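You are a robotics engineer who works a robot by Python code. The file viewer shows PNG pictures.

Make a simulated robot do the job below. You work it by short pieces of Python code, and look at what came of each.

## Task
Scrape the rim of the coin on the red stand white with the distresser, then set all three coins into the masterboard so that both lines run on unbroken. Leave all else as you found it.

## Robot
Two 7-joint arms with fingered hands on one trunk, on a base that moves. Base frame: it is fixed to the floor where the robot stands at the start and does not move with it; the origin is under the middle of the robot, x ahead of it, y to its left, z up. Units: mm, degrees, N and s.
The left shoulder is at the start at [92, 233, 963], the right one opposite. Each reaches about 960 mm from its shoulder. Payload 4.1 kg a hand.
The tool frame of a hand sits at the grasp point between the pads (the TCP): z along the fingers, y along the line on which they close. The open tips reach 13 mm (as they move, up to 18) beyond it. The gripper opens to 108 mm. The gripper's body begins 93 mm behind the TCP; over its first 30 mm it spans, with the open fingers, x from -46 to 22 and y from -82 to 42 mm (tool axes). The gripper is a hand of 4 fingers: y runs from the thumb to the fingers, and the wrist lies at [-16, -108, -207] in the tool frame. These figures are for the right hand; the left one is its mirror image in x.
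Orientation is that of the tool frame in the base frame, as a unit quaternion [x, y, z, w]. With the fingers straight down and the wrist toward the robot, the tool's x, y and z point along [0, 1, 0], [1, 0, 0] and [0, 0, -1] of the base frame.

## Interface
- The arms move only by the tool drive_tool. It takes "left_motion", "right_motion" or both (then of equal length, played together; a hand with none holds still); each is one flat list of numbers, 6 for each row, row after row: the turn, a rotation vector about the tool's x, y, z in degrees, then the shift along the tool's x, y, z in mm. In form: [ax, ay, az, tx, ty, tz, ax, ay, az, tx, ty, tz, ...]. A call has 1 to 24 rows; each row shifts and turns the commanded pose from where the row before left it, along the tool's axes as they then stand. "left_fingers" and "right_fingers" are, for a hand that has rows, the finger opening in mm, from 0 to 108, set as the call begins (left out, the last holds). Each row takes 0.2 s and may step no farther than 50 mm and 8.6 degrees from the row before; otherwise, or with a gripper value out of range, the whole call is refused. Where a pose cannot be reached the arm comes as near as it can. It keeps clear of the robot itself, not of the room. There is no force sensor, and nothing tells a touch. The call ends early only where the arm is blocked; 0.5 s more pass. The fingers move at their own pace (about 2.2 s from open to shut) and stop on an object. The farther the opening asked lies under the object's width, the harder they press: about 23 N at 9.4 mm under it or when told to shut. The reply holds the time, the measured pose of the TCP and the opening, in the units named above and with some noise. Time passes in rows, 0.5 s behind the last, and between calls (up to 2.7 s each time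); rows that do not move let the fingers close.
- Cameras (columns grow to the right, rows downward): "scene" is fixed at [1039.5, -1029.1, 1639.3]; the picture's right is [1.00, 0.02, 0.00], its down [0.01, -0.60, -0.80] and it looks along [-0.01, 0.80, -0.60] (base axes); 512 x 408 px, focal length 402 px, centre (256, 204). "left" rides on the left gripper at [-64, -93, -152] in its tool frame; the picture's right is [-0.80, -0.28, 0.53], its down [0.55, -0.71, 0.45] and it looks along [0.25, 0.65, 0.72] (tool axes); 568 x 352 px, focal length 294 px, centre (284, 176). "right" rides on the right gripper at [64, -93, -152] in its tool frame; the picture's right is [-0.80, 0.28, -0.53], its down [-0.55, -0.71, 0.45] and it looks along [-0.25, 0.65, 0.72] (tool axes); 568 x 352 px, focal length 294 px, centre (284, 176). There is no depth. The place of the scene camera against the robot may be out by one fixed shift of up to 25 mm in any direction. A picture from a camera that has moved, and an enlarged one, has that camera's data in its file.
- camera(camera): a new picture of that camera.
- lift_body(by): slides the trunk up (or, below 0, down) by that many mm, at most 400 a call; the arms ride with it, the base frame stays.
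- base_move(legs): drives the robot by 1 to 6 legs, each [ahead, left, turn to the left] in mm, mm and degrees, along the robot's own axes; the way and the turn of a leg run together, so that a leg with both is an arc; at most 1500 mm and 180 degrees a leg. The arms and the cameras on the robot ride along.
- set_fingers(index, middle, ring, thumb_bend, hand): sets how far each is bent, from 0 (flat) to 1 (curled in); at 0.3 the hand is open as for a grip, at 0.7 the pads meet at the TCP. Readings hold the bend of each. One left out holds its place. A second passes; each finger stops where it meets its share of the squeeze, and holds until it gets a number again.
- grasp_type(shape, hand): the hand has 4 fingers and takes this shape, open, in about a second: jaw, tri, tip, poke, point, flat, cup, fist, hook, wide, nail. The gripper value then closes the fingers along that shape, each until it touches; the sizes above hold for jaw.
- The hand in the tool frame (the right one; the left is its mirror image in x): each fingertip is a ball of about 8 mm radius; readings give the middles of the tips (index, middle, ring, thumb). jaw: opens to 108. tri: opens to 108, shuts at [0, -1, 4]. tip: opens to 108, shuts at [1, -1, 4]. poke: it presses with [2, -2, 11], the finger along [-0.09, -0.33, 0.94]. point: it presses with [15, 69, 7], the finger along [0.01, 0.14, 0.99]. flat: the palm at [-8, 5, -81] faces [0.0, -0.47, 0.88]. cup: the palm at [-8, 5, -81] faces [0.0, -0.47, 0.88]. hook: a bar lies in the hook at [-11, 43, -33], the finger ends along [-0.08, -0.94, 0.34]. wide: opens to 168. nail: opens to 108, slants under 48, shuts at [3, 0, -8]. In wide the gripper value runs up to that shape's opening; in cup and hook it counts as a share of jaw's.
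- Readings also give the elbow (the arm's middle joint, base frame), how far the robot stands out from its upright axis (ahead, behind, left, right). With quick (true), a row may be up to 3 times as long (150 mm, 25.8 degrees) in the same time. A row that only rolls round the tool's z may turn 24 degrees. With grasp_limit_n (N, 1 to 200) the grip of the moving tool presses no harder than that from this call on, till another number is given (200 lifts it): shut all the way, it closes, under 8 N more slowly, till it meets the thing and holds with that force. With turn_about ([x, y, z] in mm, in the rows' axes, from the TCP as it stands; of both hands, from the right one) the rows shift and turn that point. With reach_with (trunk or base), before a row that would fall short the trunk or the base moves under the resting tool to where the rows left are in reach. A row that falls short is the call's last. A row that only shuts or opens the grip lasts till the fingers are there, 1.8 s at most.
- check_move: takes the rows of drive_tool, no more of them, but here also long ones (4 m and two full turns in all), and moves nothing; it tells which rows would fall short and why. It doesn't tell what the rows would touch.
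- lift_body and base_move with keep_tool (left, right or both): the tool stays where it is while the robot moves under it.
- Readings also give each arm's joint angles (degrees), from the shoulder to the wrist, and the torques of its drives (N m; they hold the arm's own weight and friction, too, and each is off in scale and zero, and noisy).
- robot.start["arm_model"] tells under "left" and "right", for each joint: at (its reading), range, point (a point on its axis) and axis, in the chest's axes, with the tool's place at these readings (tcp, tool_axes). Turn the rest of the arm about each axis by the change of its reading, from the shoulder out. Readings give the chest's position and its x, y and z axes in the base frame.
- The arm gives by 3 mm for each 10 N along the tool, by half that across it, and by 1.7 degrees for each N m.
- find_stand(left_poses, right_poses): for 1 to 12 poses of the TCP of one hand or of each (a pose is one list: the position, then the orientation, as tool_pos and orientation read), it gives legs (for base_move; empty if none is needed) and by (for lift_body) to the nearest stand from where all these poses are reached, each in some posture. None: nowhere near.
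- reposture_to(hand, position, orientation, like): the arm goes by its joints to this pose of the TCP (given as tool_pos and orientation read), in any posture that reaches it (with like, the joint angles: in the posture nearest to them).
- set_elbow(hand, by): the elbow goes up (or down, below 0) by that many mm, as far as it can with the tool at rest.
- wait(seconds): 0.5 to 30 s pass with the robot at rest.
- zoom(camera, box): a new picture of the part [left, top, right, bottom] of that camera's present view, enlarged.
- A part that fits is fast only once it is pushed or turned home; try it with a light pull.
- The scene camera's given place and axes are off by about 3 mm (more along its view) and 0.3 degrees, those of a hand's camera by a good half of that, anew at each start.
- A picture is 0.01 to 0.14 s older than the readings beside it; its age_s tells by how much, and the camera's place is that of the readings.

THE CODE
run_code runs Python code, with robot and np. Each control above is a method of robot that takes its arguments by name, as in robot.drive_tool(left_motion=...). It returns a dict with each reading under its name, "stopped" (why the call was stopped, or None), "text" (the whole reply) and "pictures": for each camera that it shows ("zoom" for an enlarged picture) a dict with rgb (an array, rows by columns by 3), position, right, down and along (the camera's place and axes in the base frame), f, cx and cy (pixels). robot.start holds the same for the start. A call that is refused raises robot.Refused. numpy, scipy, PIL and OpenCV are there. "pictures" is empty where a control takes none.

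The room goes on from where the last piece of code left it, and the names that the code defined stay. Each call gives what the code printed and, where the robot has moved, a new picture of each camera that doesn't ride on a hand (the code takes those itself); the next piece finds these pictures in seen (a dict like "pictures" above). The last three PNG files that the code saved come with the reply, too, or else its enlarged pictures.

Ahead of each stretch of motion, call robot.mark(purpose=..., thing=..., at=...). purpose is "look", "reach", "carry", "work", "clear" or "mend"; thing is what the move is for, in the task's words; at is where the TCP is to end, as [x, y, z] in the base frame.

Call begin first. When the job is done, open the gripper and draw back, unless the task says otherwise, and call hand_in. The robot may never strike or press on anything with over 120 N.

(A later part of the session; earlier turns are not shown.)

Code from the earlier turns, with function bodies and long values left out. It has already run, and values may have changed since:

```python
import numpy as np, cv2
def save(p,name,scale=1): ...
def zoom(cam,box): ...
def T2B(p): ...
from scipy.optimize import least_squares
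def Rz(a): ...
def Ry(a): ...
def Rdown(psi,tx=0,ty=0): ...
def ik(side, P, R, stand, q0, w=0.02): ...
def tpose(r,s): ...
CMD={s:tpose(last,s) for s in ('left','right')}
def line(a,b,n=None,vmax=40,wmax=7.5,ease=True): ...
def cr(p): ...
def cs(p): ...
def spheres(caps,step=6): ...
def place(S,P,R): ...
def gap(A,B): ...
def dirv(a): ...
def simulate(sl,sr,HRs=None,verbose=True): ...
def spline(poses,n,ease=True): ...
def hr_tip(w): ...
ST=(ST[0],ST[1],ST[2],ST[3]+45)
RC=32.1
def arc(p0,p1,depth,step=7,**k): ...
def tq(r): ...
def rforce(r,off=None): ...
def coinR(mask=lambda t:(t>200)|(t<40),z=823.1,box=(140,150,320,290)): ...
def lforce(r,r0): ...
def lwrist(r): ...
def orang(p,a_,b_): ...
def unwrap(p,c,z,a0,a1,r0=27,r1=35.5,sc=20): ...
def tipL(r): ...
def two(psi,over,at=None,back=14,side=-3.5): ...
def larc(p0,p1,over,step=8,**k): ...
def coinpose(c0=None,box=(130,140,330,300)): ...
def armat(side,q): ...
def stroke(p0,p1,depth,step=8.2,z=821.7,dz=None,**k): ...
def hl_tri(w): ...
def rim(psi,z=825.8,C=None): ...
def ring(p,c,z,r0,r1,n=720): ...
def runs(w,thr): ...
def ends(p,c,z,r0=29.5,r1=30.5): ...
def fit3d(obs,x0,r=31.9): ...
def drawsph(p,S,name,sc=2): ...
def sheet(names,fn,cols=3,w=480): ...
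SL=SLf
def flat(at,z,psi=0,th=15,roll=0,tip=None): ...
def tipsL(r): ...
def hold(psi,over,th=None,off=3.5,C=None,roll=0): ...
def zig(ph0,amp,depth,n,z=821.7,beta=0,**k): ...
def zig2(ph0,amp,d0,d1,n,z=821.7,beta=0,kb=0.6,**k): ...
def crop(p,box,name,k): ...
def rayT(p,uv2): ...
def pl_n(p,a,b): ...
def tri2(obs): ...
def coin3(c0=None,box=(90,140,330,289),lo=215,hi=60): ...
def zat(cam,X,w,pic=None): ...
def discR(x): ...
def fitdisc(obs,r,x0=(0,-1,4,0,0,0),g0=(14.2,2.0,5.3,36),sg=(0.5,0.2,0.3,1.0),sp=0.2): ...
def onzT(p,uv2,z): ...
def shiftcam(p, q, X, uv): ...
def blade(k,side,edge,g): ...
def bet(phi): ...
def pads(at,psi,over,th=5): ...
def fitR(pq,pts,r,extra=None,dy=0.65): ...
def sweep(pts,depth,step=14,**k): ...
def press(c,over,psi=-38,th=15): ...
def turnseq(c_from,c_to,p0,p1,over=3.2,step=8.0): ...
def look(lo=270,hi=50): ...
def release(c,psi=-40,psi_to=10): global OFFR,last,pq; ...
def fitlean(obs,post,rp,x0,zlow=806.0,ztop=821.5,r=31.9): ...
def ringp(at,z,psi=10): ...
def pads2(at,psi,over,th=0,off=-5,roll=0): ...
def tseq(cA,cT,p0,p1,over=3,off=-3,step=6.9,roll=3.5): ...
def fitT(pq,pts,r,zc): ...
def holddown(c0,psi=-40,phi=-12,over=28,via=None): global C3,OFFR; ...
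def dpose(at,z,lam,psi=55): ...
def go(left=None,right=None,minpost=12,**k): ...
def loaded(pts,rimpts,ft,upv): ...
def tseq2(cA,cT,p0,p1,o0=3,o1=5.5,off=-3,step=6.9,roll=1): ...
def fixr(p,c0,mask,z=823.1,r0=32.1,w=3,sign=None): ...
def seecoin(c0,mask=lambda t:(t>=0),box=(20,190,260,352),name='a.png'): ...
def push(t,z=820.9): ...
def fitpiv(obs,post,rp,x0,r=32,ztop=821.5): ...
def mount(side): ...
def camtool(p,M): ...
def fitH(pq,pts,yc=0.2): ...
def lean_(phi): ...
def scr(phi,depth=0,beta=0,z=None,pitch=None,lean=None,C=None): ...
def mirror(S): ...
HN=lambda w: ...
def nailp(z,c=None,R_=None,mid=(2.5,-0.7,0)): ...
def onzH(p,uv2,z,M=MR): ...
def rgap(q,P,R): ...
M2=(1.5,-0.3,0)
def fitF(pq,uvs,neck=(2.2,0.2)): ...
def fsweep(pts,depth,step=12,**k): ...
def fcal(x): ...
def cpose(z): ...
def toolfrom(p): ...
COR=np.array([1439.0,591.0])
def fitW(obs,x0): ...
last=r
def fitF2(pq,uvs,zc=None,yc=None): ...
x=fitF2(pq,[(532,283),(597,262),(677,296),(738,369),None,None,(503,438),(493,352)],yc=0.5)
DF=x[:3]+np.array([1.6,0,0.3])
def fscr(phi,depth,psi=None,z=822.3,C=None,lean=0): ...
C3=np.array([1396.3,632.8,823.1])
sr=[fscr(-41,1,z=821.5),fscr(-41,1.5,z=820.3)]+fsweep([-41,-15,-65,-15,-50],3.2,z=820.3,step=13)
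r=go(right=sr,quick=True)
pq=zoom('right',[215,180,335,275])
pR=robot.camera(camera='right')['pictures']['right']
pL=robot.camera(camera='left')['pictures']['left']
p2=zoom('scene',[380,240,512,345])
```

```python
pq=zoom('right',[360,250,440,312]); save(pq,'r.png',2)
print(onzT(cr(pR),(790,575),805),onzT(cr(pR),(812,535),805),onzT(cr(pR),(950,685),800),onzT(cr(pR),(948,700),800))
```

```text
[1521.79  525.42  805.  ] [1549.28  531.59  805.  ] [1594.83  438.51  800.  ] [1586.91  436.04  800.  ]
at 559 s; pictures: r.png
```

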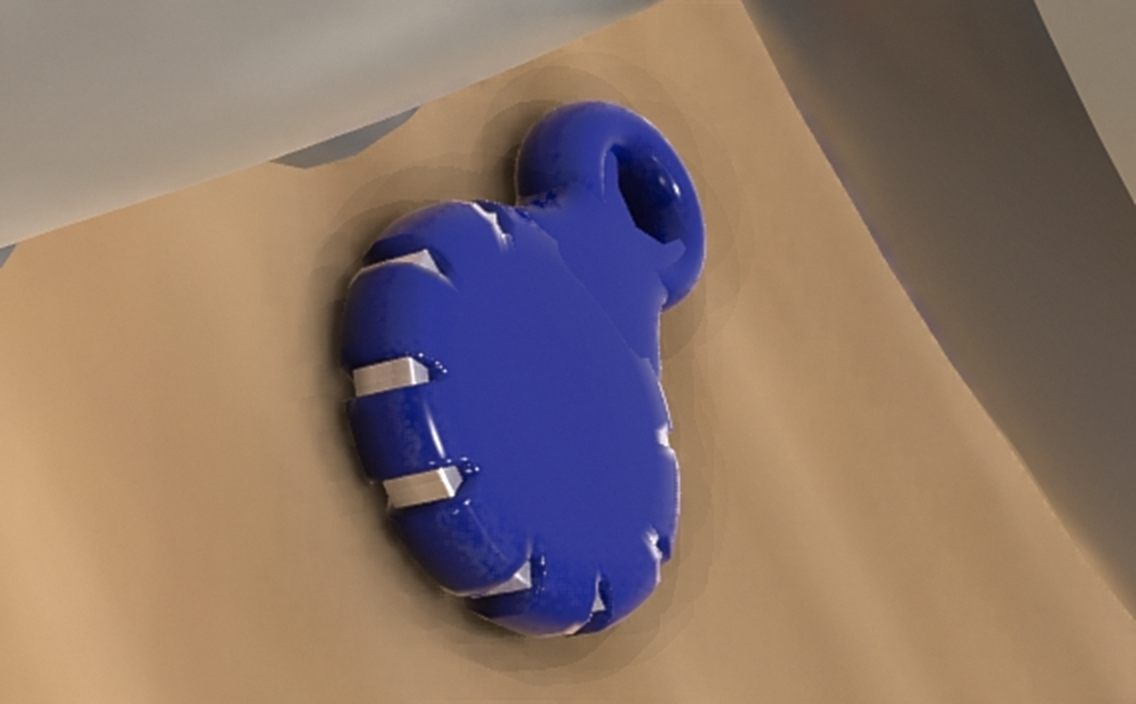

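```python
uvs=[(449,478),(417,372),(427,262),(497,228),(664,437),(652,541),(598,600),(523,577)]
Q=np.array([onzT(cr(pq),uv,806.3) for uv in uvs])
s=least_squares(lambda x:np.linalg.norm(Q[:,:2]-x[:2],axis=1)-x[2],[1521,525,13]); print(s.x,s.fun.round(1)); DCn=s.x[:2]
a_=np.degrees(np.arctan2(*(Q[:,:2]-DCn).T[::-1])); print(a_.round()); az=(a_[3]+a_[4])/2; print(az)
HR20=HN(42); q0=np.array(last['right_joint angles'])
for psi_,le in [(az+48,-12),(az+48,-18),(az+48,-24),(az-48,0)]:
    P_,R_=nailp(800,DCn,Rdown(psi_)@Ry(le),(0.8,-0.3,0)); q=q0
    for a in line(CMD['right'],(P_,R_)): q=ik('right',*a,ST,q)[0]
    print(round(psi_),le,rgap(q,P_,R_),gap(place(SL,*CMD['left']),place(HR20,P_,R_)).round())
for psi_,le in [(3,-18),(3,-8),(3,0),(10,-8)]:
    P_,R_=nailp(806,COR,Rdown(psi_)@Ry(le),(0.8,-0.3,0)); print(psi_,le,simulate([CMD['left']],line(CMD['right'],(P_,R_)),HR20,verbose=False)[-1].round())
```

```text
[1524.28  525.46   13.2 ] [-0.  -0.1  0.2 -0.3  0.5 -0.4 -0.   0.2]
[ 177.  145.  106.   64.  -33.  -72. -112. -146.]
15.282440323375909
63 -12 (np.float64(-16.0), array([1473.,  465.,  969.,   48.]), array([1390.,  124., 1115.]), array([ 60.,  43., -87.,  92.,  30., -44.,  50.])) 131.0
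63 -18 (np.float64(-2.0), array([1457.,  473.,  966.,   48.]), array([1389.,  131., 1111.]), array([ 61.,  42., -89.,  93.,  24., -48.,  52.])) 122.0
63 -24 (np.float64(9.0), array([1456.,  491.,  944.,   48.]), array([1388.,  140., 1108.]), array([ 61.,  40., -91.,  93.,  18., -53.,  54.])) 112.0
-33 0 (np.float64(31.0), array([1525.,  489.,  894.,   20.]), array([1333.,  242., 1029.]), array([  54.,   20.,  -66.,   75.,   26., -102.,  120.])) 97.0
3 -18 [ -25.  110.  178.  118.  126.    0.    0.  720.  918. 1055.  -99. -101.]
3 -8 [  -6.  110.  178.  118.  113.    0.    0.  720.  918. 1042.  -99.  -96.]
3 0 [  14.  110.  178.  118.  104.    0.    0.  720.  918. 1030.  -99.  -92.]
10 -8 [  -1.  110.  178.  119.  109.    0.    0.  720.  918. 1046.  -99.  -92.]
at 559 s; pictures: none, as the robot has not moved
```

```python
HR20=spheres(hr_tip(4))
def pushp(a,z=813.3,r=29.5,psi=None): return nailp(z,DCn+r*dirv(a)[:2],Rdown(20 if psi is None else psi),(2,0,0))
Pn,Rn=CMD['right']
sr=spline([(Pn,Rn),(Pn+14*dirv(-45)+[0,0,6],Rn),(np.array([1490,578,832.]),Rdown(28)),pushp(66,826,33),pushp(62,814,31)],9)+[pushp(a) for a in (54,45,35,25,16,11)]+[pushp(16,816),pushp(20,828)]
o=simulate([CMD['left']],sr,HR20)
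for psi_ in (28,34):
    P_,R_=nailp(800,DCn,Rdown(psi_),(0.8,-0.3,0)); print(simulate([CMD['left']],line(CMD['right'],(P_,R_)),HN(42),verbose=False)[-1].round())
```

```text
hands, Lwall, Lposter, Rwall, Rposter, eL, eR, Lelbow v,z, Relbow z, q6L, q6R
[[  37  110  178  131   86    0    0  720  918 1071  -99  -67]
 [  49  110  178  119   79    0    0  720  918 1073  -99  -67]
 [  60  110  178  105   73    0    0  720  918 1075  -99  -68]
 [  73  110  178   89   67    0    0  720  918 1076  -99  -69]
 [  84  110  178   72   60    0    0  720  918 1077  -99  -70]
 [  94  110  178   52   48    0    0  720  918 1079  -99  -69]
 [ 104  110  178   36   37    0    0  720  918 1079  -99  -69]
 [ 107  110  178   30   32    0    0  720  918 1078  -99  -69]
 [ 103  110  178   29   28    0    0  720  918 1072  -99  -68]
 [ 107  110  178   26   24    0    0  720  918 1072  -99  -68]
 [ 111  110  178   22   20    0    0  720  918 1073  -99  -67]
 [ 115  110  178   19   15    0    0  720  918 1074  -99  -67]
 [ 120  110  178   16   11    0    0  720  918 1075  -99  -67]
 [ 124  110  178   15    6    0    0  720  918 1075  -99  -66]
 [ 126  110  178   14    3    0    0  720  918 1075  -99  -66]
 [ 125  110  178   15    6    0    0  720  918 1076  -99  -67]
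 [ 129  110  178   15   10    0    0  720  918 1082  -99  -68]]
[ 119.  110.  178.   39.   -4.    0.    0.  720.  918. 1070.  -99.  -62.]
[ 129.  110.  178.   39.  -11.    0.    0.  720.  918. 1077.  -99.  -58.]
at 559 s; pictures: none, as the robot has not moved
```

```python
HR20=HN(42); M_=(0.8,-0.3,0)
Pn,Rn=CMD['right']
sr=spline([(Pn,Rn),(Pn+14*dirv(-45)+[0,0,8],Rn),(np.array([1485,555,840.]),Rdown(10)),nailp(830,DCn,Rdown(-33),M_)],13)
o=simulate([CMD['left']],sr,spheres(hr_tip(4)),verbose=False); print(o[:,0].round(),o[:,3].round(),o[:,4].round())
print('open',simulate([CMD['left']],sr,HN(108),verbose=False)[-1].round())
for at_,ps_ in [((1510,600),-35),((1505,620),-33),((1510,590),-40),((1515,610),-33)]:
    a=simulate([CMD['left']],sr+line(sr[-1],nailp(800,at_,Rdown(ps_),M_)),HR20,verbose=False)[-1]
    b=simulate([CMD['left']],line(CMD['right'],nailp(800,at_,Rdown(ps_+48+48)@Ry(-6),M_)),HR20,verbose=False)[-1]
    print(at_,ps_,a[[0,3,4,6]].round(),b[[0,3,4,6]].round())
```

```text
[ 40.  53.  65.  76.  78.  79.  81.  84.  90.  98. 102. 100.  99.] [129. 120. 111. 102.  94.  87.  79.  71.  64.  58.  54.  51.  49.] [85. 80. 75. 71. 68. 66. 63. 54. 47. 41. 36. 33. 31.]
open [  82.  110.  178.   25.   31.    0.    0.  720.  918. 1045.  -99. -106.]
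(1510, 600) -35 [ 30.  55. 104.   0.] [90. 59. 22.  0.]
(1505, 620) -33 [ 16.  59. 117.   0.] [77. 65. 30.  0.]
(1510, 590) -40 [34. 58. 96.  0.] [93. 59. 26.  0.]
(1515, 610) -33 [ 29.  49. 107.   0.] [91. 55. 19.  0.]
at 559 s; pictures: none, as the robot has not moved
```

```python
Rk=Rdown(-33); robot.mark(purpose='mend',thing='distresser',at=list(T2B(nailp(800,DCn,Rk,M_)[0])))
HR20=spheres(hr_tip(4)); r=go(right=sr)
HR20=HN(42); r=robot.grasp_type(hand='right',shape='nail'); last=r
r=go(right=[nailp(830,DCn,Rk,M_)]*3+line(nailp(830,DCn,Rk,M_),nailp(812,DCn,Rk,M_),n=5),rf=42,grasp_limit_n=5); print(r['right_fingertips'])
pq=zoom('right',[215,170,335,280]); save(pq,'r.png',2)
```

```text
least gap hands 40.0 right to wall/poster 49.0 31.0 right elbow z 1045.0
{'time': 562.0, 'stopped': None}
left T [1307.8   697.04  826.4 ] psi -40.3 z [-12.3  12.5 -98.4] w 103.9 q [ 27.  15. -20. 104.  41. -97. -28.] elbow [948. 720. 912.]
right T [1524.6   526.19  827.5 ] psi -33.1 z [   0.    -0.3 -100. ] w 0.0 q [  56.   21.  -65.   77.   28. -106.  120.] elbow [1343.  242. 1043.]
right err [ 0.51  1.56 -2.5 ] [-0.16 -0.   -0.13]
least gap hands 94.0 right to wall/poster 40.0 31.0 right elbow z 1037.0
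{'time': 566.7, 'stopped': None}
left T [1308.54  697.55  826.4 ] psi -40.2 z [-12.2  12.3 -98.5] w 103.9 q [ 27.  15. -20. 104.  41. -97. -28.] elbow [948. 720. 912.]
right T [1525.08  526.03  811.4 ] psi -33.0 z [   0.    -0.3 -100. ] w 43.0 q [  55.   20.  -66.   76.   27. -104.  120.] elbow [1336.  241. 1039.]
right err [ 0.98  1.4  -0.6 ] [-0.16 -0.   -0.01]
[[1.1, 29.2, -8.1], [-10.6, -4.4, -50.7], [-27.5, -7.9, -60.2], [-0.1, -30.1, -9.0]]
at 567 s; pictures: scene, r.png
```

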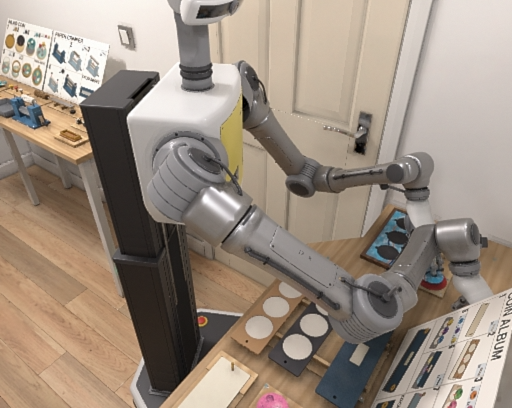

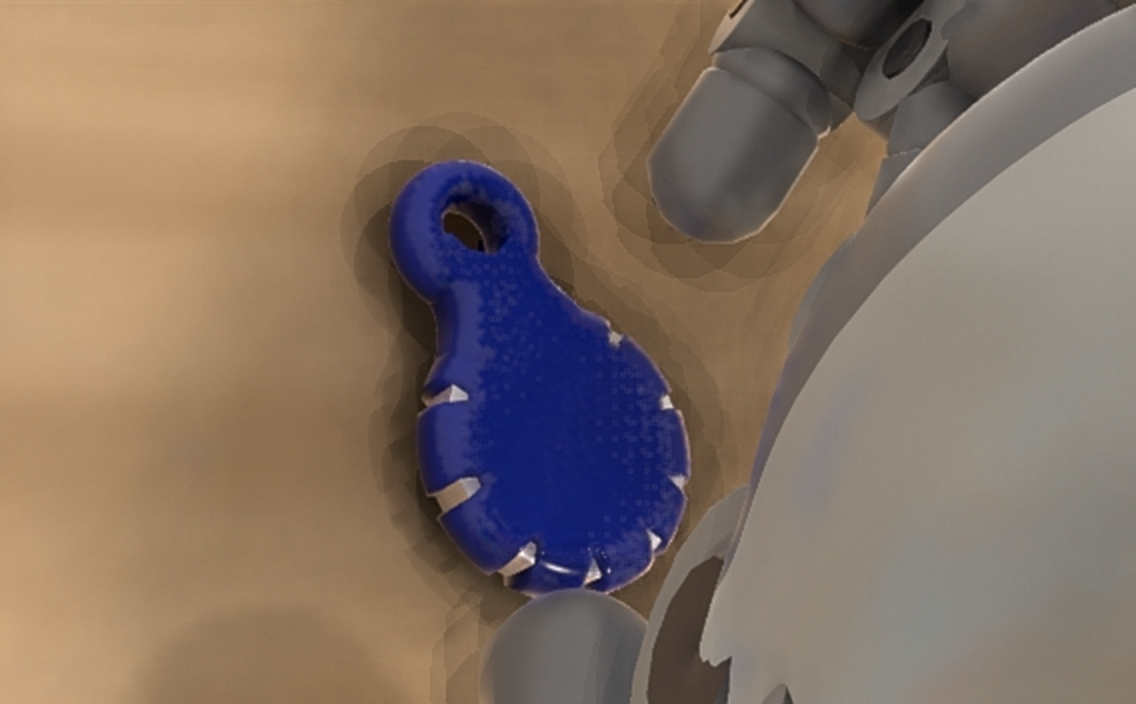

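```python
uvs=[(594,570),(527,553),(468,485),(455,394),(616,338),(667,402),(678,482),(654,540)]
Q=np.array([onzT(cr(pq),uv,806.3) for uv in uvs])
s=least_squares(lambda x:np.linalg.norm(Q[:,:2]-x[:2],axis=1)-x[2],[1521,525,13]); print(s.x,s.fun.round(1))
a_=np.degrees(np.arctan2(*(Q[:,:2]-s.x[:2]).T[::-1])); az=(a_[3]+a_[4])/2; print(az)
Pt,Rt=toolfrom(cr(pq)); print(Pt)
DCn=s.x[:2]-(Pt[:2]-CMD['right'][0][:2])*0.7; print(DCn)
r=go(right=line(CMD['right'],nailp(802.5,DCn,Rk,M_),n=3)+[nailp(800,DCn,Rk,M_),nailp(799,DCn,Rk,M_)]); print(r['right_fingertips'])
r=go(right=[CMD['right']]*3,rf=0,grasp_limit_n=4); print(r['right_fingertips'])
pq=zoom('right',[215,170,335,280]); save(pq,'r.png',2)
```

```text
[1526.45  523.92   13.36] [-0.  -0.  -0.   0.  -0.1  0.1 -0.   0.1]
14.778809598537215
[1526.26  525.58  812.94]
[1524.93  523.25]
least gap hands 88.0 right to wall/poster 39.0 29.0 right elbow z 1031.0
{'time': 568.0, 'stopped': None}
left T [1308.13  697.62  826.2 ] psi -40.2 z [-12.4  12.5 -98.4] w 103.9 q [ 27.  15. -20. 104.  41. -97. -28.] elbow [948. 720. 912.]
right T [1524.59  523.38  801.5 ] psi -33.2 z [   0.6   -0.3 -100. ] w 43.3 q [  55.   20.  -67.   75.   27. -102.  121.] elbow [1333.  243. 1034.]
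right err [-0.16  0.97  2.5 ] [-0.16 -0.33 -0.24]
[[1.8, 28.5, -8.2], [-10.6, -4.4, -50.7], [-27.5, -7.9, -60.2], [-0.1, -30.1, -9.0]]
least gap hands 88.0 right to wall/poster 39.0 29.0 right elbow z 1034.0
{'time': 569.1, 'stopped': None}
left T [1308.01  697.79  826.1 ] psi -40.2 z [-12.4  12.5 -98.4] w 103.9 q [ 27.  15. -20. 104.  41. -97. -28.] elbow [948. 720. 912.]
right T [1525.53  523.07  801.2 ] psi -33.2 z [   0.6   -0.3 -100. ] w 26.8 q [  55.   20.  -67.   75.   27. -102.  121.] elbow [1333.  240. 1037.]
right err [0.79 0.65 2.2 ] [-0.16 -0.33 -0.24]
[[2.5, 22.4, -6.6], [-10.6, -4.4, -50.7], [-27.5, -7.9, -60.2], [-0.3, -20.9, -8.7]]
at 569 s; pictures: scene, r.png
```

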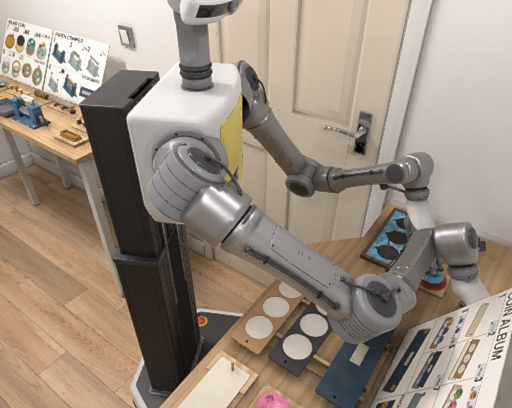

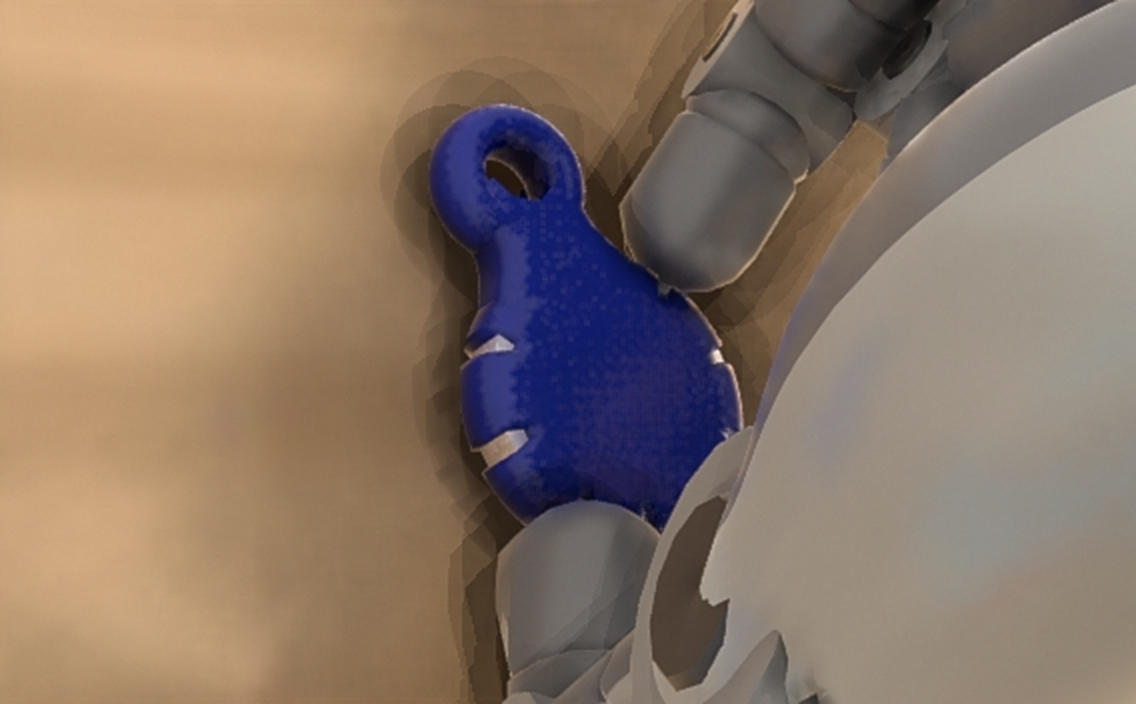

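```python
D2=np.array([1508.,600]); R2=Rdown(-38)
robot.mark(purpose='carry',thing='distresser',at=list(T2B(nailp(800,D2,R2,M_)[0])))
sr=[nailp(803,DCn,Rk,M_)]+spline([nailp(803,DCn,Rk,M_),nailp(808,DCn+[-2,8],Rk,M_),nailp(807,D2+[1,-6],R2,M_),nailp(802.5,D2,R2,M_)],6)+[nailp(800.8,D2,R2,M_)]
r=go(right=sr); print(r['right_fingertips'])
robot.mark(purpose='mend',thing='distresser',at=list(T2B(nailp(812,D2,Rdown(58),M_)[0])))
R3=Rdown(58)@Ry(-6)
sr=[CMD['right']]*3+[nailp(804,D2,R2,M_),nailp(812,D2,R2,M_)]+spline([nailp(812,D2,R2,M_),nailp(818,D2,Rdown(-25),M_),nailp(818,D2,Rdown(45)@Ry(-5),M_),nailp(814,D2,R3,M_)],8)
r=go(right=sr,rf=42,quick=True); print(r['right_fingertips'])
pq=zoom('right',[215,170,335,280]); save(pq,'r.png',2)
```

```text
least gap hands 28.0 right to wall/poster 39.0 29.0 right elbow z 1035.0
{'time': 572.0, 'stopped': None}
left T [1308.6   697.46  826.1 ] psi -40.2 z [-12.2  12.3 -98.5] w 103.9 q [ 27.  15. -20. 104.  41. -97. -28.] elbow [948. 720. 912.]
right T [1507.99  598.74  801.8 ] psi -38.1 z [   0.6   -0.  -100. ] w 26.5 q [  61.    7.  -67.   56.   28. -101.  123.] elbow [1300.  333. 1052.]
right err [ 0.24 -0.45  1.  ] [-0.01 -0.32 -0.12]
[[1.6, 20.9, -8.3], [-9.4, -3.7, -58.7], [-26.9, -5.6, -68.4], [-0.3, -20.9, -8.7]]
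least gap hands 28.0 right to wall/poster 49.0 33.0 right elbow z 1049.0
{'time': 576.4, 'stopped': None}
left T [1308.91  697.19  826.2 ] psi -40.2 z [-12.2  12.3 -98.5] w 103.9 q [ 27.  15. -20. 104.  41. -97. -28.] elbow [950. 717. 916.]
right T [1508.86  599.94  813.1 ] psi 57.9 z [  9.1  -5.6 -99.4] w 42.5 q [ 64.  34. -84.  86.  36. -47.  53.] elbow [1384.  188. 1107.]
right err [ 0.02  0.11 -0.98] [-0.03 -0.14 -0.05]
[[0.1, 28.3, -8.1], [-9.9, -4.1, -51.6], [-27.1, -7.0, -59.8], [-0.8, -29.0, -8.6]]
at 576 s; pictures: scene, r.png
```

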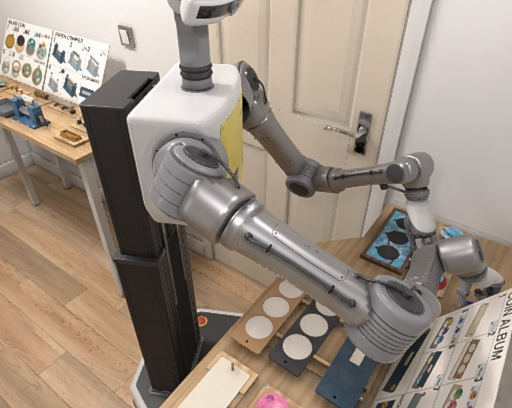

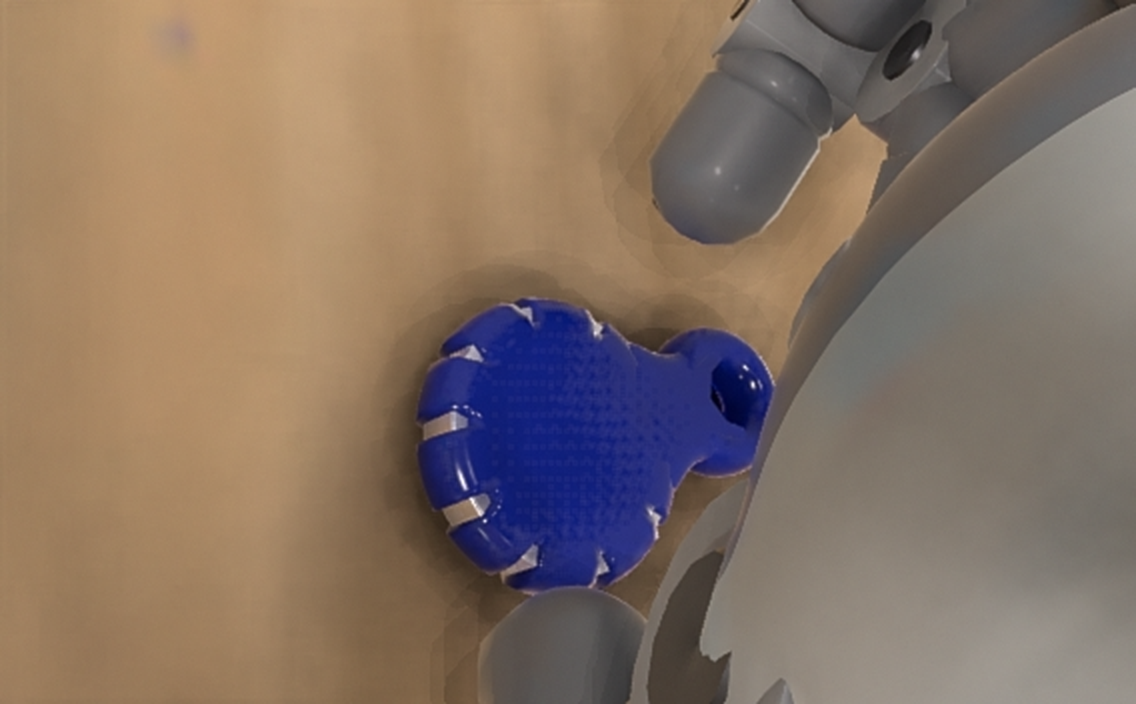

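```python
uvs=[(479,504),(458,421),(470,352),(524,313),(596,327),(655,518),(602,565),(530,555)]
Q=np.array([onzT(cr(pq),uv,806.3) for uv in uvs])
s=least_squares(lambda x:np.linalg.norm(Q[:,:2]-x[:2],axis=1)-x[2],[1508,600,13]); print(s.x,s.fun.round(1))
a_=np.degrees(np.arctan2(*(Q[:,:2]-s.x[:2]).T[::-1])); az=(a_[4]+a_[5])/2; print(a_.round(),az)
Pt,Rt=toolfrom(cr(pq)); DCn=s.x[:2]-(Pt[:2]-CMD['right'][0][:2])*0.7; print(DCn)
R3=Rdown(az+52)@Ry(-6); M4=(0.8,-0.3,-3)
r=go(right=line(CMD['right'],nailp(805.5,DCn,R3,M4),n=3)+[nailp(803,DCn,R3,M4),nailp(802,DCn,R3,M4)]); print(r['right_fingertips'])
r=go(right=[CMD['right']]*3,rf=0,grasp_limit_n=4); print(r['right_fingertips'])
COR=np.array([1440.0,591.3]); R4=Rdown(6)@Ry(-1)
sr=[nailp(806,DCn,R3,M4)]+spline([nailp(806,DCn,R3,M4),nailp(815,DCn+[-6,-1],Rdown(az+45)@Ry(-5),M4),nailp(817,COR+[15,0],Rdown(15)@Ry(-2),M4),nailp(815,COR,R4,M4)],10)
o=simulate([CMD['left']],sr,HN(30),verbose=False); print(o[:,0].round())
```

```text
[1508.64  601.07   13.33] [ 0.1 -0.2  0.3 -0.1 -0.1  0.1 -0.1 -0. ]
[-151.  173.  141.  103.   62.  -40.  -80. -119.] 10.904354008629095
[1510.77  600.45]
least gap hands 89.0 right to wall/poster 59.0 19.0 right elbow z 1107.0
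{'time': 577.8, 'stopped': None}
left T [1308.74  697.08  826.2 ] psi -40.2 z [-12.4  12.5 -98.4] w 103.9 q [ 27.  15. -20. 104.  41. -97. -28.] elbow [950. 717. 916.]
right T [1512.94  599.47  801.2 ] psi 62.8 z [  9.7  -4.6 -99.4] w 43.0 q [ 64.  34. -85.  83.  38. -42.  48.] elbow [1387.  189. 1110.]
right err [ 1.05 -0.74  2.1 ] [ 0.11 -0.23 -0.1 ]
[[0.1, 28.3, -8.1], [-9.9, -4.1, -51.6], [-27.1, -7.0, -59.8], [-0.8, -29.0, -8.6]]
least gap hands 92.0 right to wall/poster 59.0 19.0 right elbow z 1106.0
{'time': 578.9, 'stopped': None}
left T [1308.03  696.71  827.1 ] psi -40.2 z [-12.2  12.3 -98.5] w 103.9 q [ 27.  15. -20. 104.  41. -97. -28.] elbow [950. 717. 916.]
right T [1512.8   599.86  801.2 ] psi 62.8 z [  9.7  -4.6 -99.4] w 27.5 q [ 64.  34. -85.  83.  38. -42.  48.] elbow [1387.  189. 1110.]
right err [ 0.9  -0.35  2.1 ] [ 0.11 -0.23 -0.1 ]
[[1.2, 21.8, -7.3], [-9.9, -4.1, -51.6], [-27.1, -7.0, -59.8], [-0.5, -20.8, -9.2]]
[92. 88. 83. 77. 67. 57. 47. 38. 30. 23. 17.]
at 579 s; pictures: scene
```

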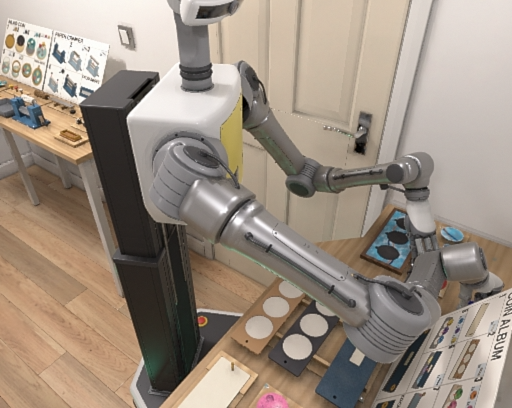

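```python
R4=Rdown(7)@Ry(-2); HR20=HN(30)
robot.mark(purpose='carry',thing='distresser',at=list(T2B(nailp(809,COR,R4,M4)[0])))
sr=[nailp(806,DCn,R3,M4)]+spline([nailp(806,DCn,R3,M4),nailp(815,DCn+[-6,-1],Rdown(az+45)@Ry(-5),M4),nailp(816,COR+[15,0],Rdown(15)@Ry(-3),M4),nailp(813,COR,R4,M4)],10)
r=go(right=sr); print(r['right_fingertips'])
pq=zoom('right',[200,170,330,290]); save(pq,'r.png',2)
```

```text
least gap hands 15.0 right to wall/poster 59.0 20.0 right elbow z 1040.0
{'time': 581.6, 'stopped': None}
left T [1308.16  697.4   826.5 ] psi -40.1 z [-12.2  12.6 -98.4] w 103.9 q [ 27.  15. -20. 104.  41. -97. -28.] elbow [950. 717. 916.]
right T [1441.03  590.58  810.8 ] psi 6.6 z [  0.9  -3.7 -99.9] w 22.9 q [ 56.  23. -76.  90.  23. -90. 101.] elbow [1343.  229. 1045.]
right err [0.63 0.14 0.77] [-0.15 -0.31 -0.39]
[[1.2, 21.8, -7.3], [-9.8, -2.3, -58.6], [-27.1, -5.4, -68.9], [0.7, -16.4, -10.5]]
at 582 s; pictures: scene, r.png
```

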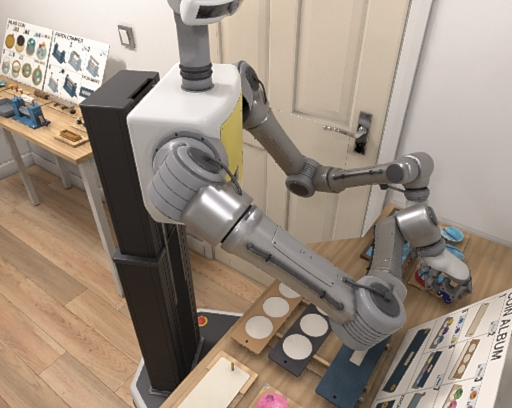

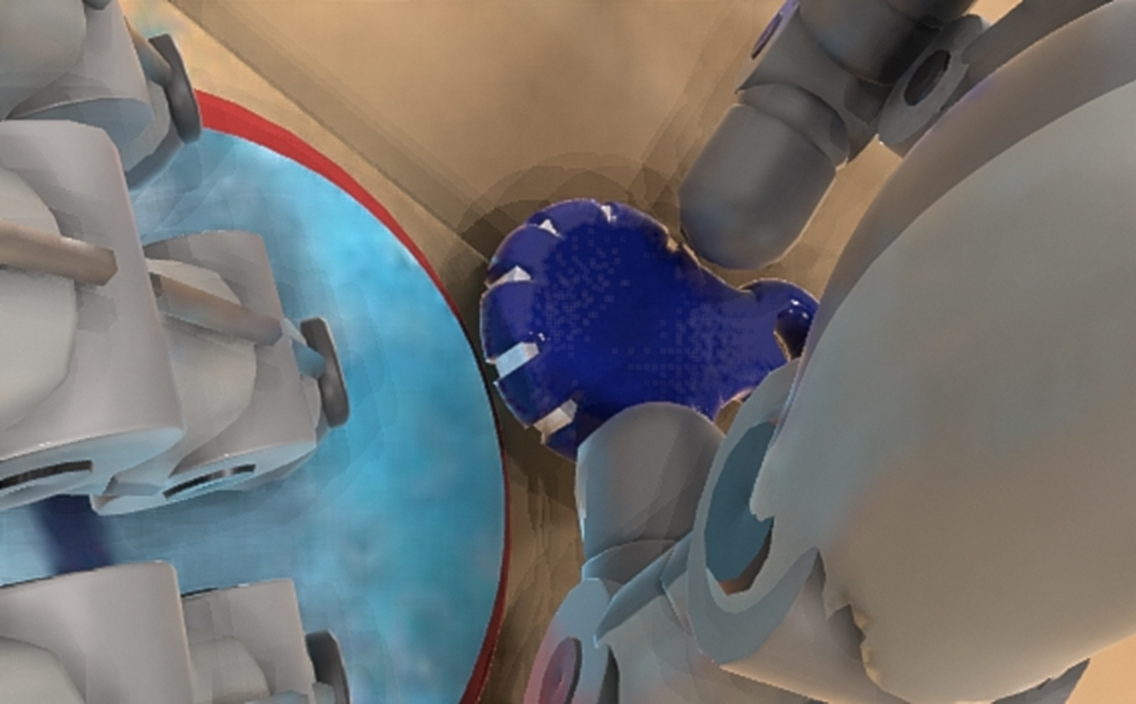

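```python
uvs=[(530,347),(519,272),(548,226),(608,213),(675,245),None,None,(566,407)]
# order along A8: 161.5,128.5,88.5,50.5,-50.5,...
uvs=[(519,272),(548,226),(608,213),(675,245),None,None,(566,407),(530,347)]
x=fitW([(cr(pq),uvs,0.2)],[1441,597,811,0,0,-45])
x=fitW([(cr(pq),uvs,0.2)],[1441,597,813,0,0,-45])
for uv in [(170,2),(300,110),(487,262)]: print(onzT(cr(pq),uv,806).round(1))
p2=zat('scene',[1440,595,810],85); save(p2,'c.png',2)
```

```text
centre [1444.3  599.6  811.1] roll,pitch,az [ -4.4   0.5 -56.6] eyelet [1458.3  578.5  812.9] res 2.0
centre [1443.2  600.   812.6] roll,pitch,az [ -5.2   0.7 -56.7] eyelet [1457.2  579.   814.3] res 1.7
[1445.4  657.5  806. ]
[1445.1  640.1  806. ]
[1444.9  614.   806. ]
at 582 s; pictures: c.png
```

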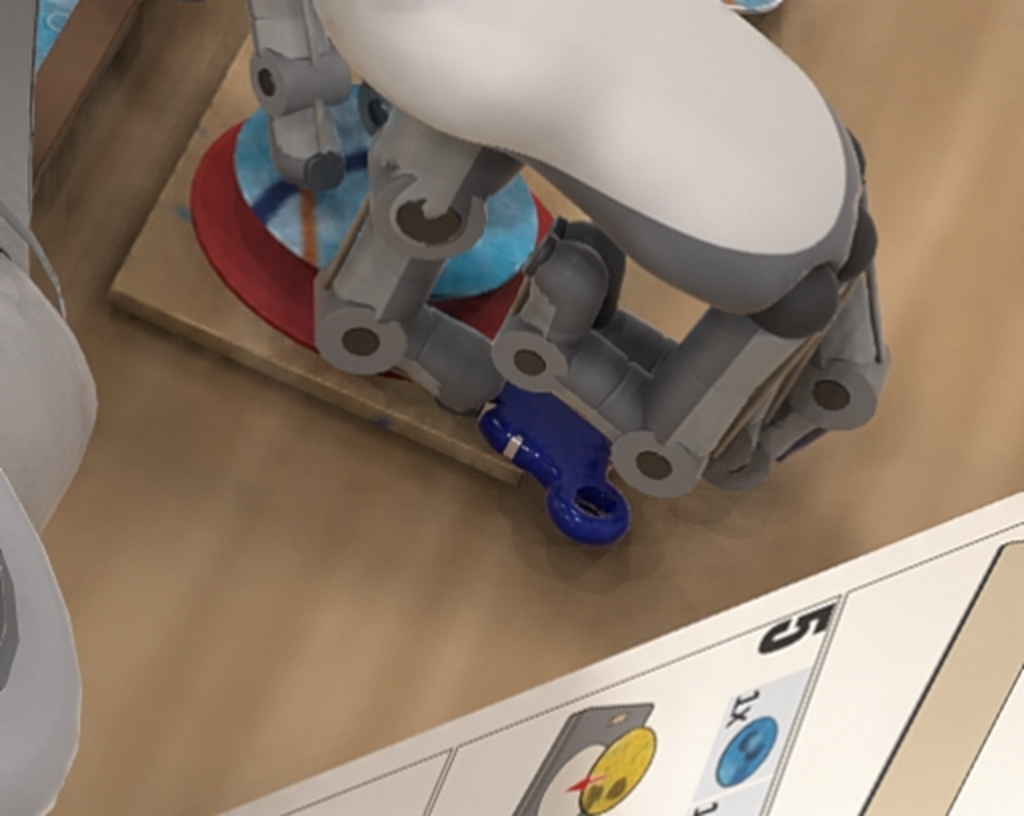

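```python
CO2=COR+[-4.3,-6.5]
r=go(right=[nailp(812.5,COR+[-2,-3],R4,M4),nailp(811.8,CO2,R4,M4),nailp(810,CO2,R4,M4),nailp(809,CO2,R4,M4)]); print(r['right_fingertips'])
robot.mark(purpose='clear',thing='distresser',at=list(T2B(nailp(832,COR+[4,-4],Rdown(42),M4)[0])))
sr=[CMD['right']]*3+[nailp(811,CO2,R4,M4),nailp(818,CO2+[1,-1],R4,M4)]+line(nailp(818,CO2+[1,-1],R4,M4),nailp(836,COR+[4,-4],Rdown(42),M4),n=6)
r=go(right=sr,rf=42); print(r['right_fingertips'])
pq=zoom('right',[200,200,330,310]); save(pq,'r.png',2)
p2=zat('scene',[1440,595,810],85); save(p2,'c.png',2)
```

```text
least gap hands 16.0 right to wall/poster 122.0 102.0 right elbow z 1039.0
{'time': 582.8, 'stopped': None}
left T [1308.36  696.93  827.5 ] psi -40.1 z [-12.2  12.6 -98.4] w 103.9 q [ 27.  15. -20. 104.  41. -97. -28.] elbow [950. 716. 913.]
right T [1436.71  584.33  807.7 ] psi 6.8 z [  0.8  -3.6 -99.9] w 20.0 q [ 56.  23. -76.  92.  22. -91. 101.] elbow [1343.  224. 1039.]
right err [0.6  0.39 1.67] [-0.1  -0.2  -0.24]
[[2.6, 17.8, -10.2], [-9.8, -2.3, -58.6], [-27.1, -5.4, -68.9], [0.8, -14.2, -10.0]]
least gap hands 16.0 right to wall/poster 118.0 77.0 right elbow z 1038.0
{'time': 586.5, 'stopped': None}
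left T [1308.33  697.16  827.7 ] psi -40.1 z [-12.1  12.4 -98.5] w 103.9 q [ 27.  15. -20. 104.  41. -97. -28.] elbow [950. 716. 913.]
right T [1443.54  588.17  831.3 ] psi 41.8 z [   0.3   -0.8 -100. ] w 43.3 q [ 58.  34. -78.  99.  28. -65.  74.] elbow [1374.  168. 1082.]
right err [-1.22  1.27 -1.7 ] [-0.48 -0.17 -0.21]
[[0.3, 28.7, -7.6], [-9.4, -4.1, -50.8], [-27.2, -6.6, -59.9], [-0.8, -30.1, -8.6]]
at 587 s; pictures: scene, r.png, c.png
```

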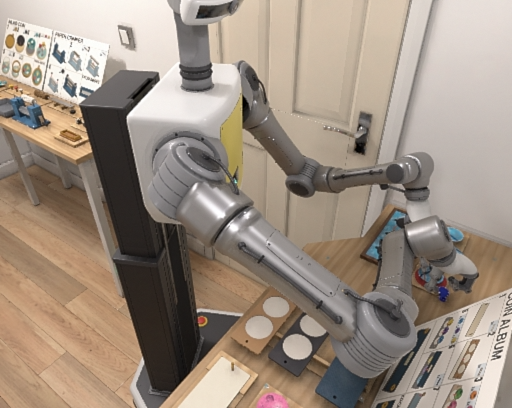

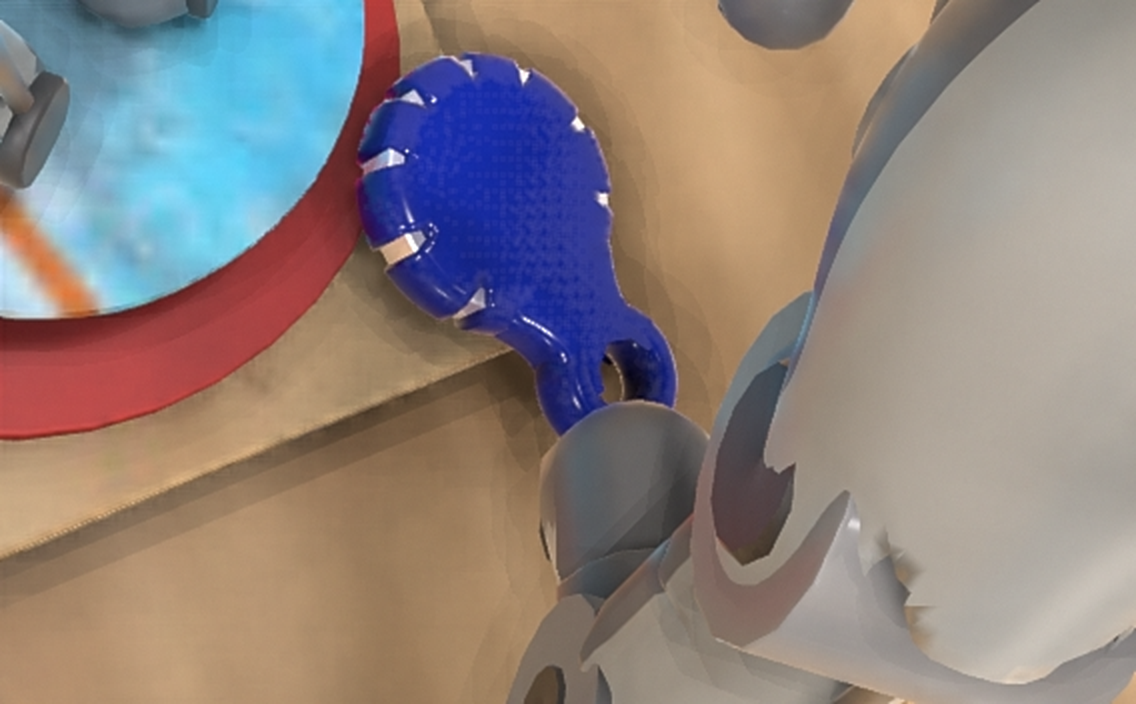

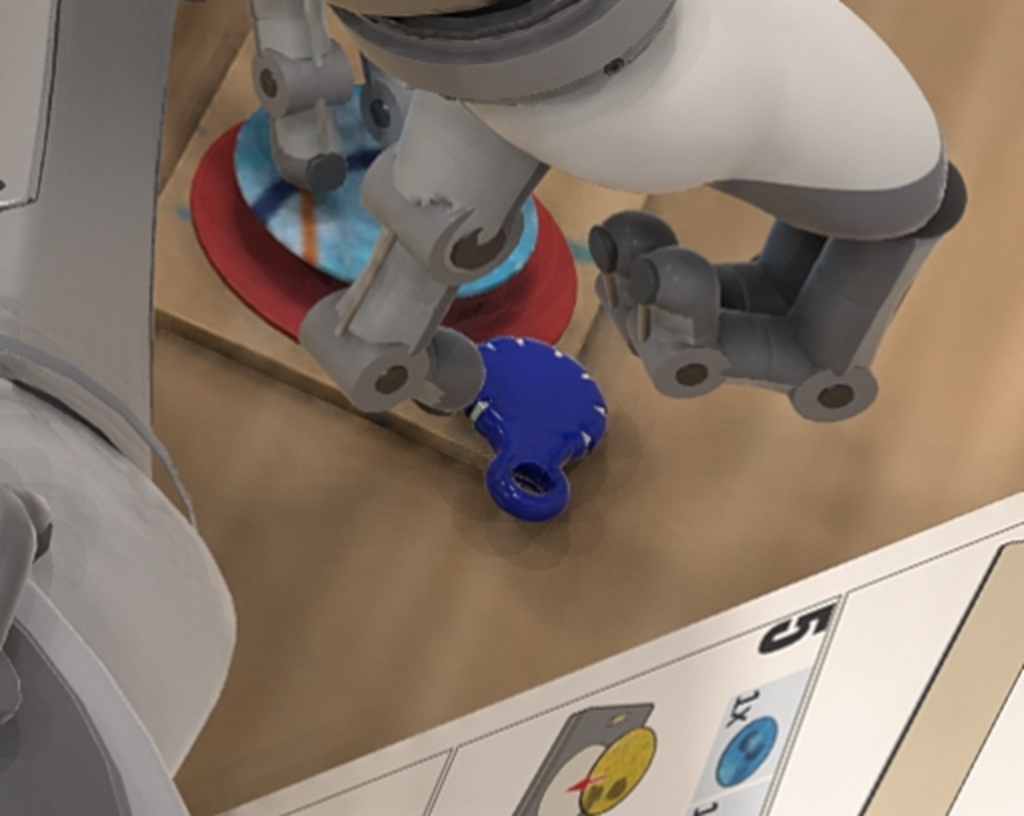

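```python
uvs=[(412,98),(465,67),(525,75),(578,123),(603,199),(479,297),(415,240),(394,156)]
Q=np.array([onzT(cr(pq),uv,812.3) for uv in uvs])
s=least_squares(lambda x:np.linalg.norm(Q[:,:2]-x[:2],axis=1)-x[2],[1441,603,13]); print(s.x,s.fun.round(1)); DCn=s.x[:2]
a_=np.degrees(np.arctan2(*(Q[:,:2]-DCn).T[::-1])); az=(a_[4]+a_[5])/2; print(a_.round(),az)
for uv in [(424,2),(440,55),(2,552),(250,452),(508,348)]: print(onzT(cr(pq),uv,806).round(1))
print(toolfrom(cr(pq))[0],tpose(last,'right')[0])
```

```text
[1442.62  602.56   12.93] [ 0.1  0.2  0.2 -0.2 -0.2  0.4 -0.2 -0.4]
[ 119.   84.   51.   14.  -27. -126. -167.  151.] -76.53715682155149
[1446.3  625.6  806. ]
[1445.6  619.1  806. ]
[1384.3  586.9  806. ]
[1408.6  586.6  806. ]
[1439.5  586.2  806. ]
[1443.4   590.02  833.26] [1443.54  588.17  831.3 ]
at 587 s; pictures: none, as the robot has not moved
```

```python
off_=(toolfrom(cr(pq))[0][:2]-CMD['right'][0][:2])*0.7
NK=DCn+19.3*dirv(az)[:2]-off_; Rk=Rdown(az+90); HR20=HN(26); print(NK,off_)
robot.mark(purpose='mend',thing='distresser',at=list(T2B(nailp(806,NK,Rk,M2)[0])))
sr=spline([CMD['right'],nailp(820,NK,Rk,M2),nailp(812,NK,Rk,M2)],6)+[nailp(808,NK,Rk,M2),nailp(806,NK,Rk,M2)]
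r=go(right=sr,rf=26,grasp_limit_n=5); print(r['right_fingertips'])
pq=zoom('right',[200,170,330,280]); save(pq,'r.png',2)
```

```text
[1448.06  581.61] [-0.95  2.18]
least gap hands 35.0 right to wall/poster 113.0 79.0 right elbow z 1042.0
{'time': 588.6, 'stopped': None}
left T [1308.33  697.16  827.8 ] psi -40.1 z [-12.1  12.4 -98.5] w 103.9 q [ 27.  15. -20. 104.  41. -97. -28.] elbow [950. 716. 913.]
right T [1448.48  579.92  805.7 ] psi 13.2 z [   0.    -0.4 -100. ] w 24.7 q [ 55.  26. -77.  93.  22. -84.  96.] elbow [1351.  203. 1046.]
right err [-0.23 -0.3  -0.3 ] [-0.25 -0.02 -0.31]
[[1.9, 21.4, -6.7], [-9.7, -3.6, -50.8], [-27.2, -6.6, -59.9], [0.4, -21.7, -9.5]]
at 589 s; pictures: scene, r.png
```

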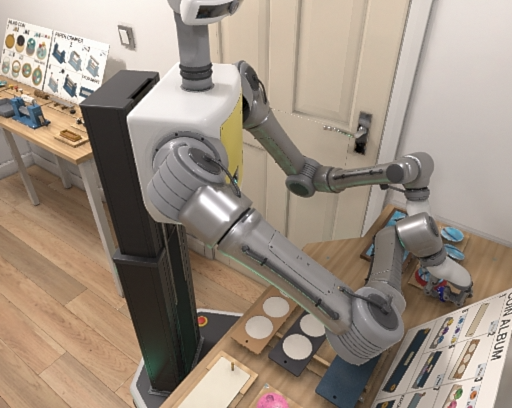

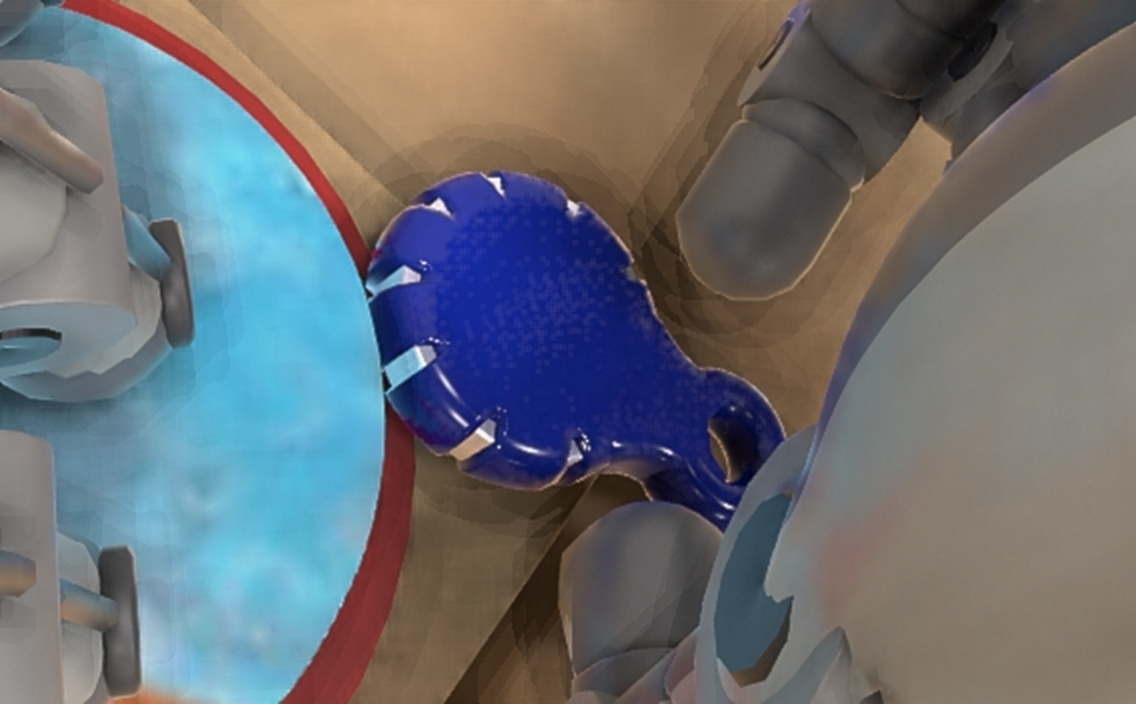

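```python
r=go(right=[CMD['right']]*3,rf=0,grasp_limit_n=5); print(r['right_fingertips'])
Pn,Rn=CMD['right']; DH=np.array([20.8,0,0]); c0=Pn+Rn@DH; c1=c0+[-2.3,-10.9,0]; R5=Rz(24)@Rn
robot.mark(purpose='carry',thing='distresser',at=list(T2B(c1-R5@DH)))
sr=[(Pn+[0,0,2.5],Rn)]+line((Pn+[0,0,2.5],Rn),(c1-R5@DH+[0,0,2],R5),n=4)+[(c1-R5@DH+[0,0,-0.3],R5)]
r=go(right=sr); print(r['right_fingertips'])
pq=zoom('right',[190,180,300,265]); save(pq,'r.png',2)
```

```text
least gap hands 35.0 right to wall/poster 113.0 92.0 right elbow z 1043.0
{'time': 590.5, 'stopped': None}
left T [1308.55  696.83  827.8 ] psi -40.1 z [-12.1  12.4 -98.5] w 103.9 q [ 27.  15. -20. 104.  41. -97. -28.] elbow [950. 716. 913.]
right T [1447.77  580.77  805.4 ] psi 13.2 z [   0.    -0.4 -100. ] w 5.3 q [ 55.  27. -77.  93.  22. -84.  96.] elbow [1350.  201. 1042.]
right err [-0.93  0.55 -0.6 ] [-0.25 -0.02 -0.31]
[[2.9, 11.0, -7.8], [-8.5, -3.5, -60.2], [-26.5, -6.6, -68.7], [1.0, -13.3, -8.0]]
least gap hands 37.0 right to wall/poster 109.0 58.0 right elbow z 1044.0
{'time': 592.1, 'stopped': None}
left T [1308.38  697.07  827.6 ] psi -40.1 z [-12.1  12.4 -98.5] w 103.9 q [ 27.  15. -20. 104.  41. -97. -28.] elbow [950. 716. 913.]
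right T [1453.87  573.67  805.3 ] psi 37.4 z [   0.5   -0.7 -100. ] w 6.1 q [ 56.  34. -80.  97.  25. -65.  78.] elbow [1369.  159. 1069.]
right err [-0.35  0.64 -0.4 ] [-0.39 -0.29 -0.05]
[[2.9, 11.0, -7.8], [-8.9, -4.0, -57.6], [-26.7, -6.8, -66.1], [1.0, -13.3, -8.0]]
at 592 s; pictures: scene, r.png
```

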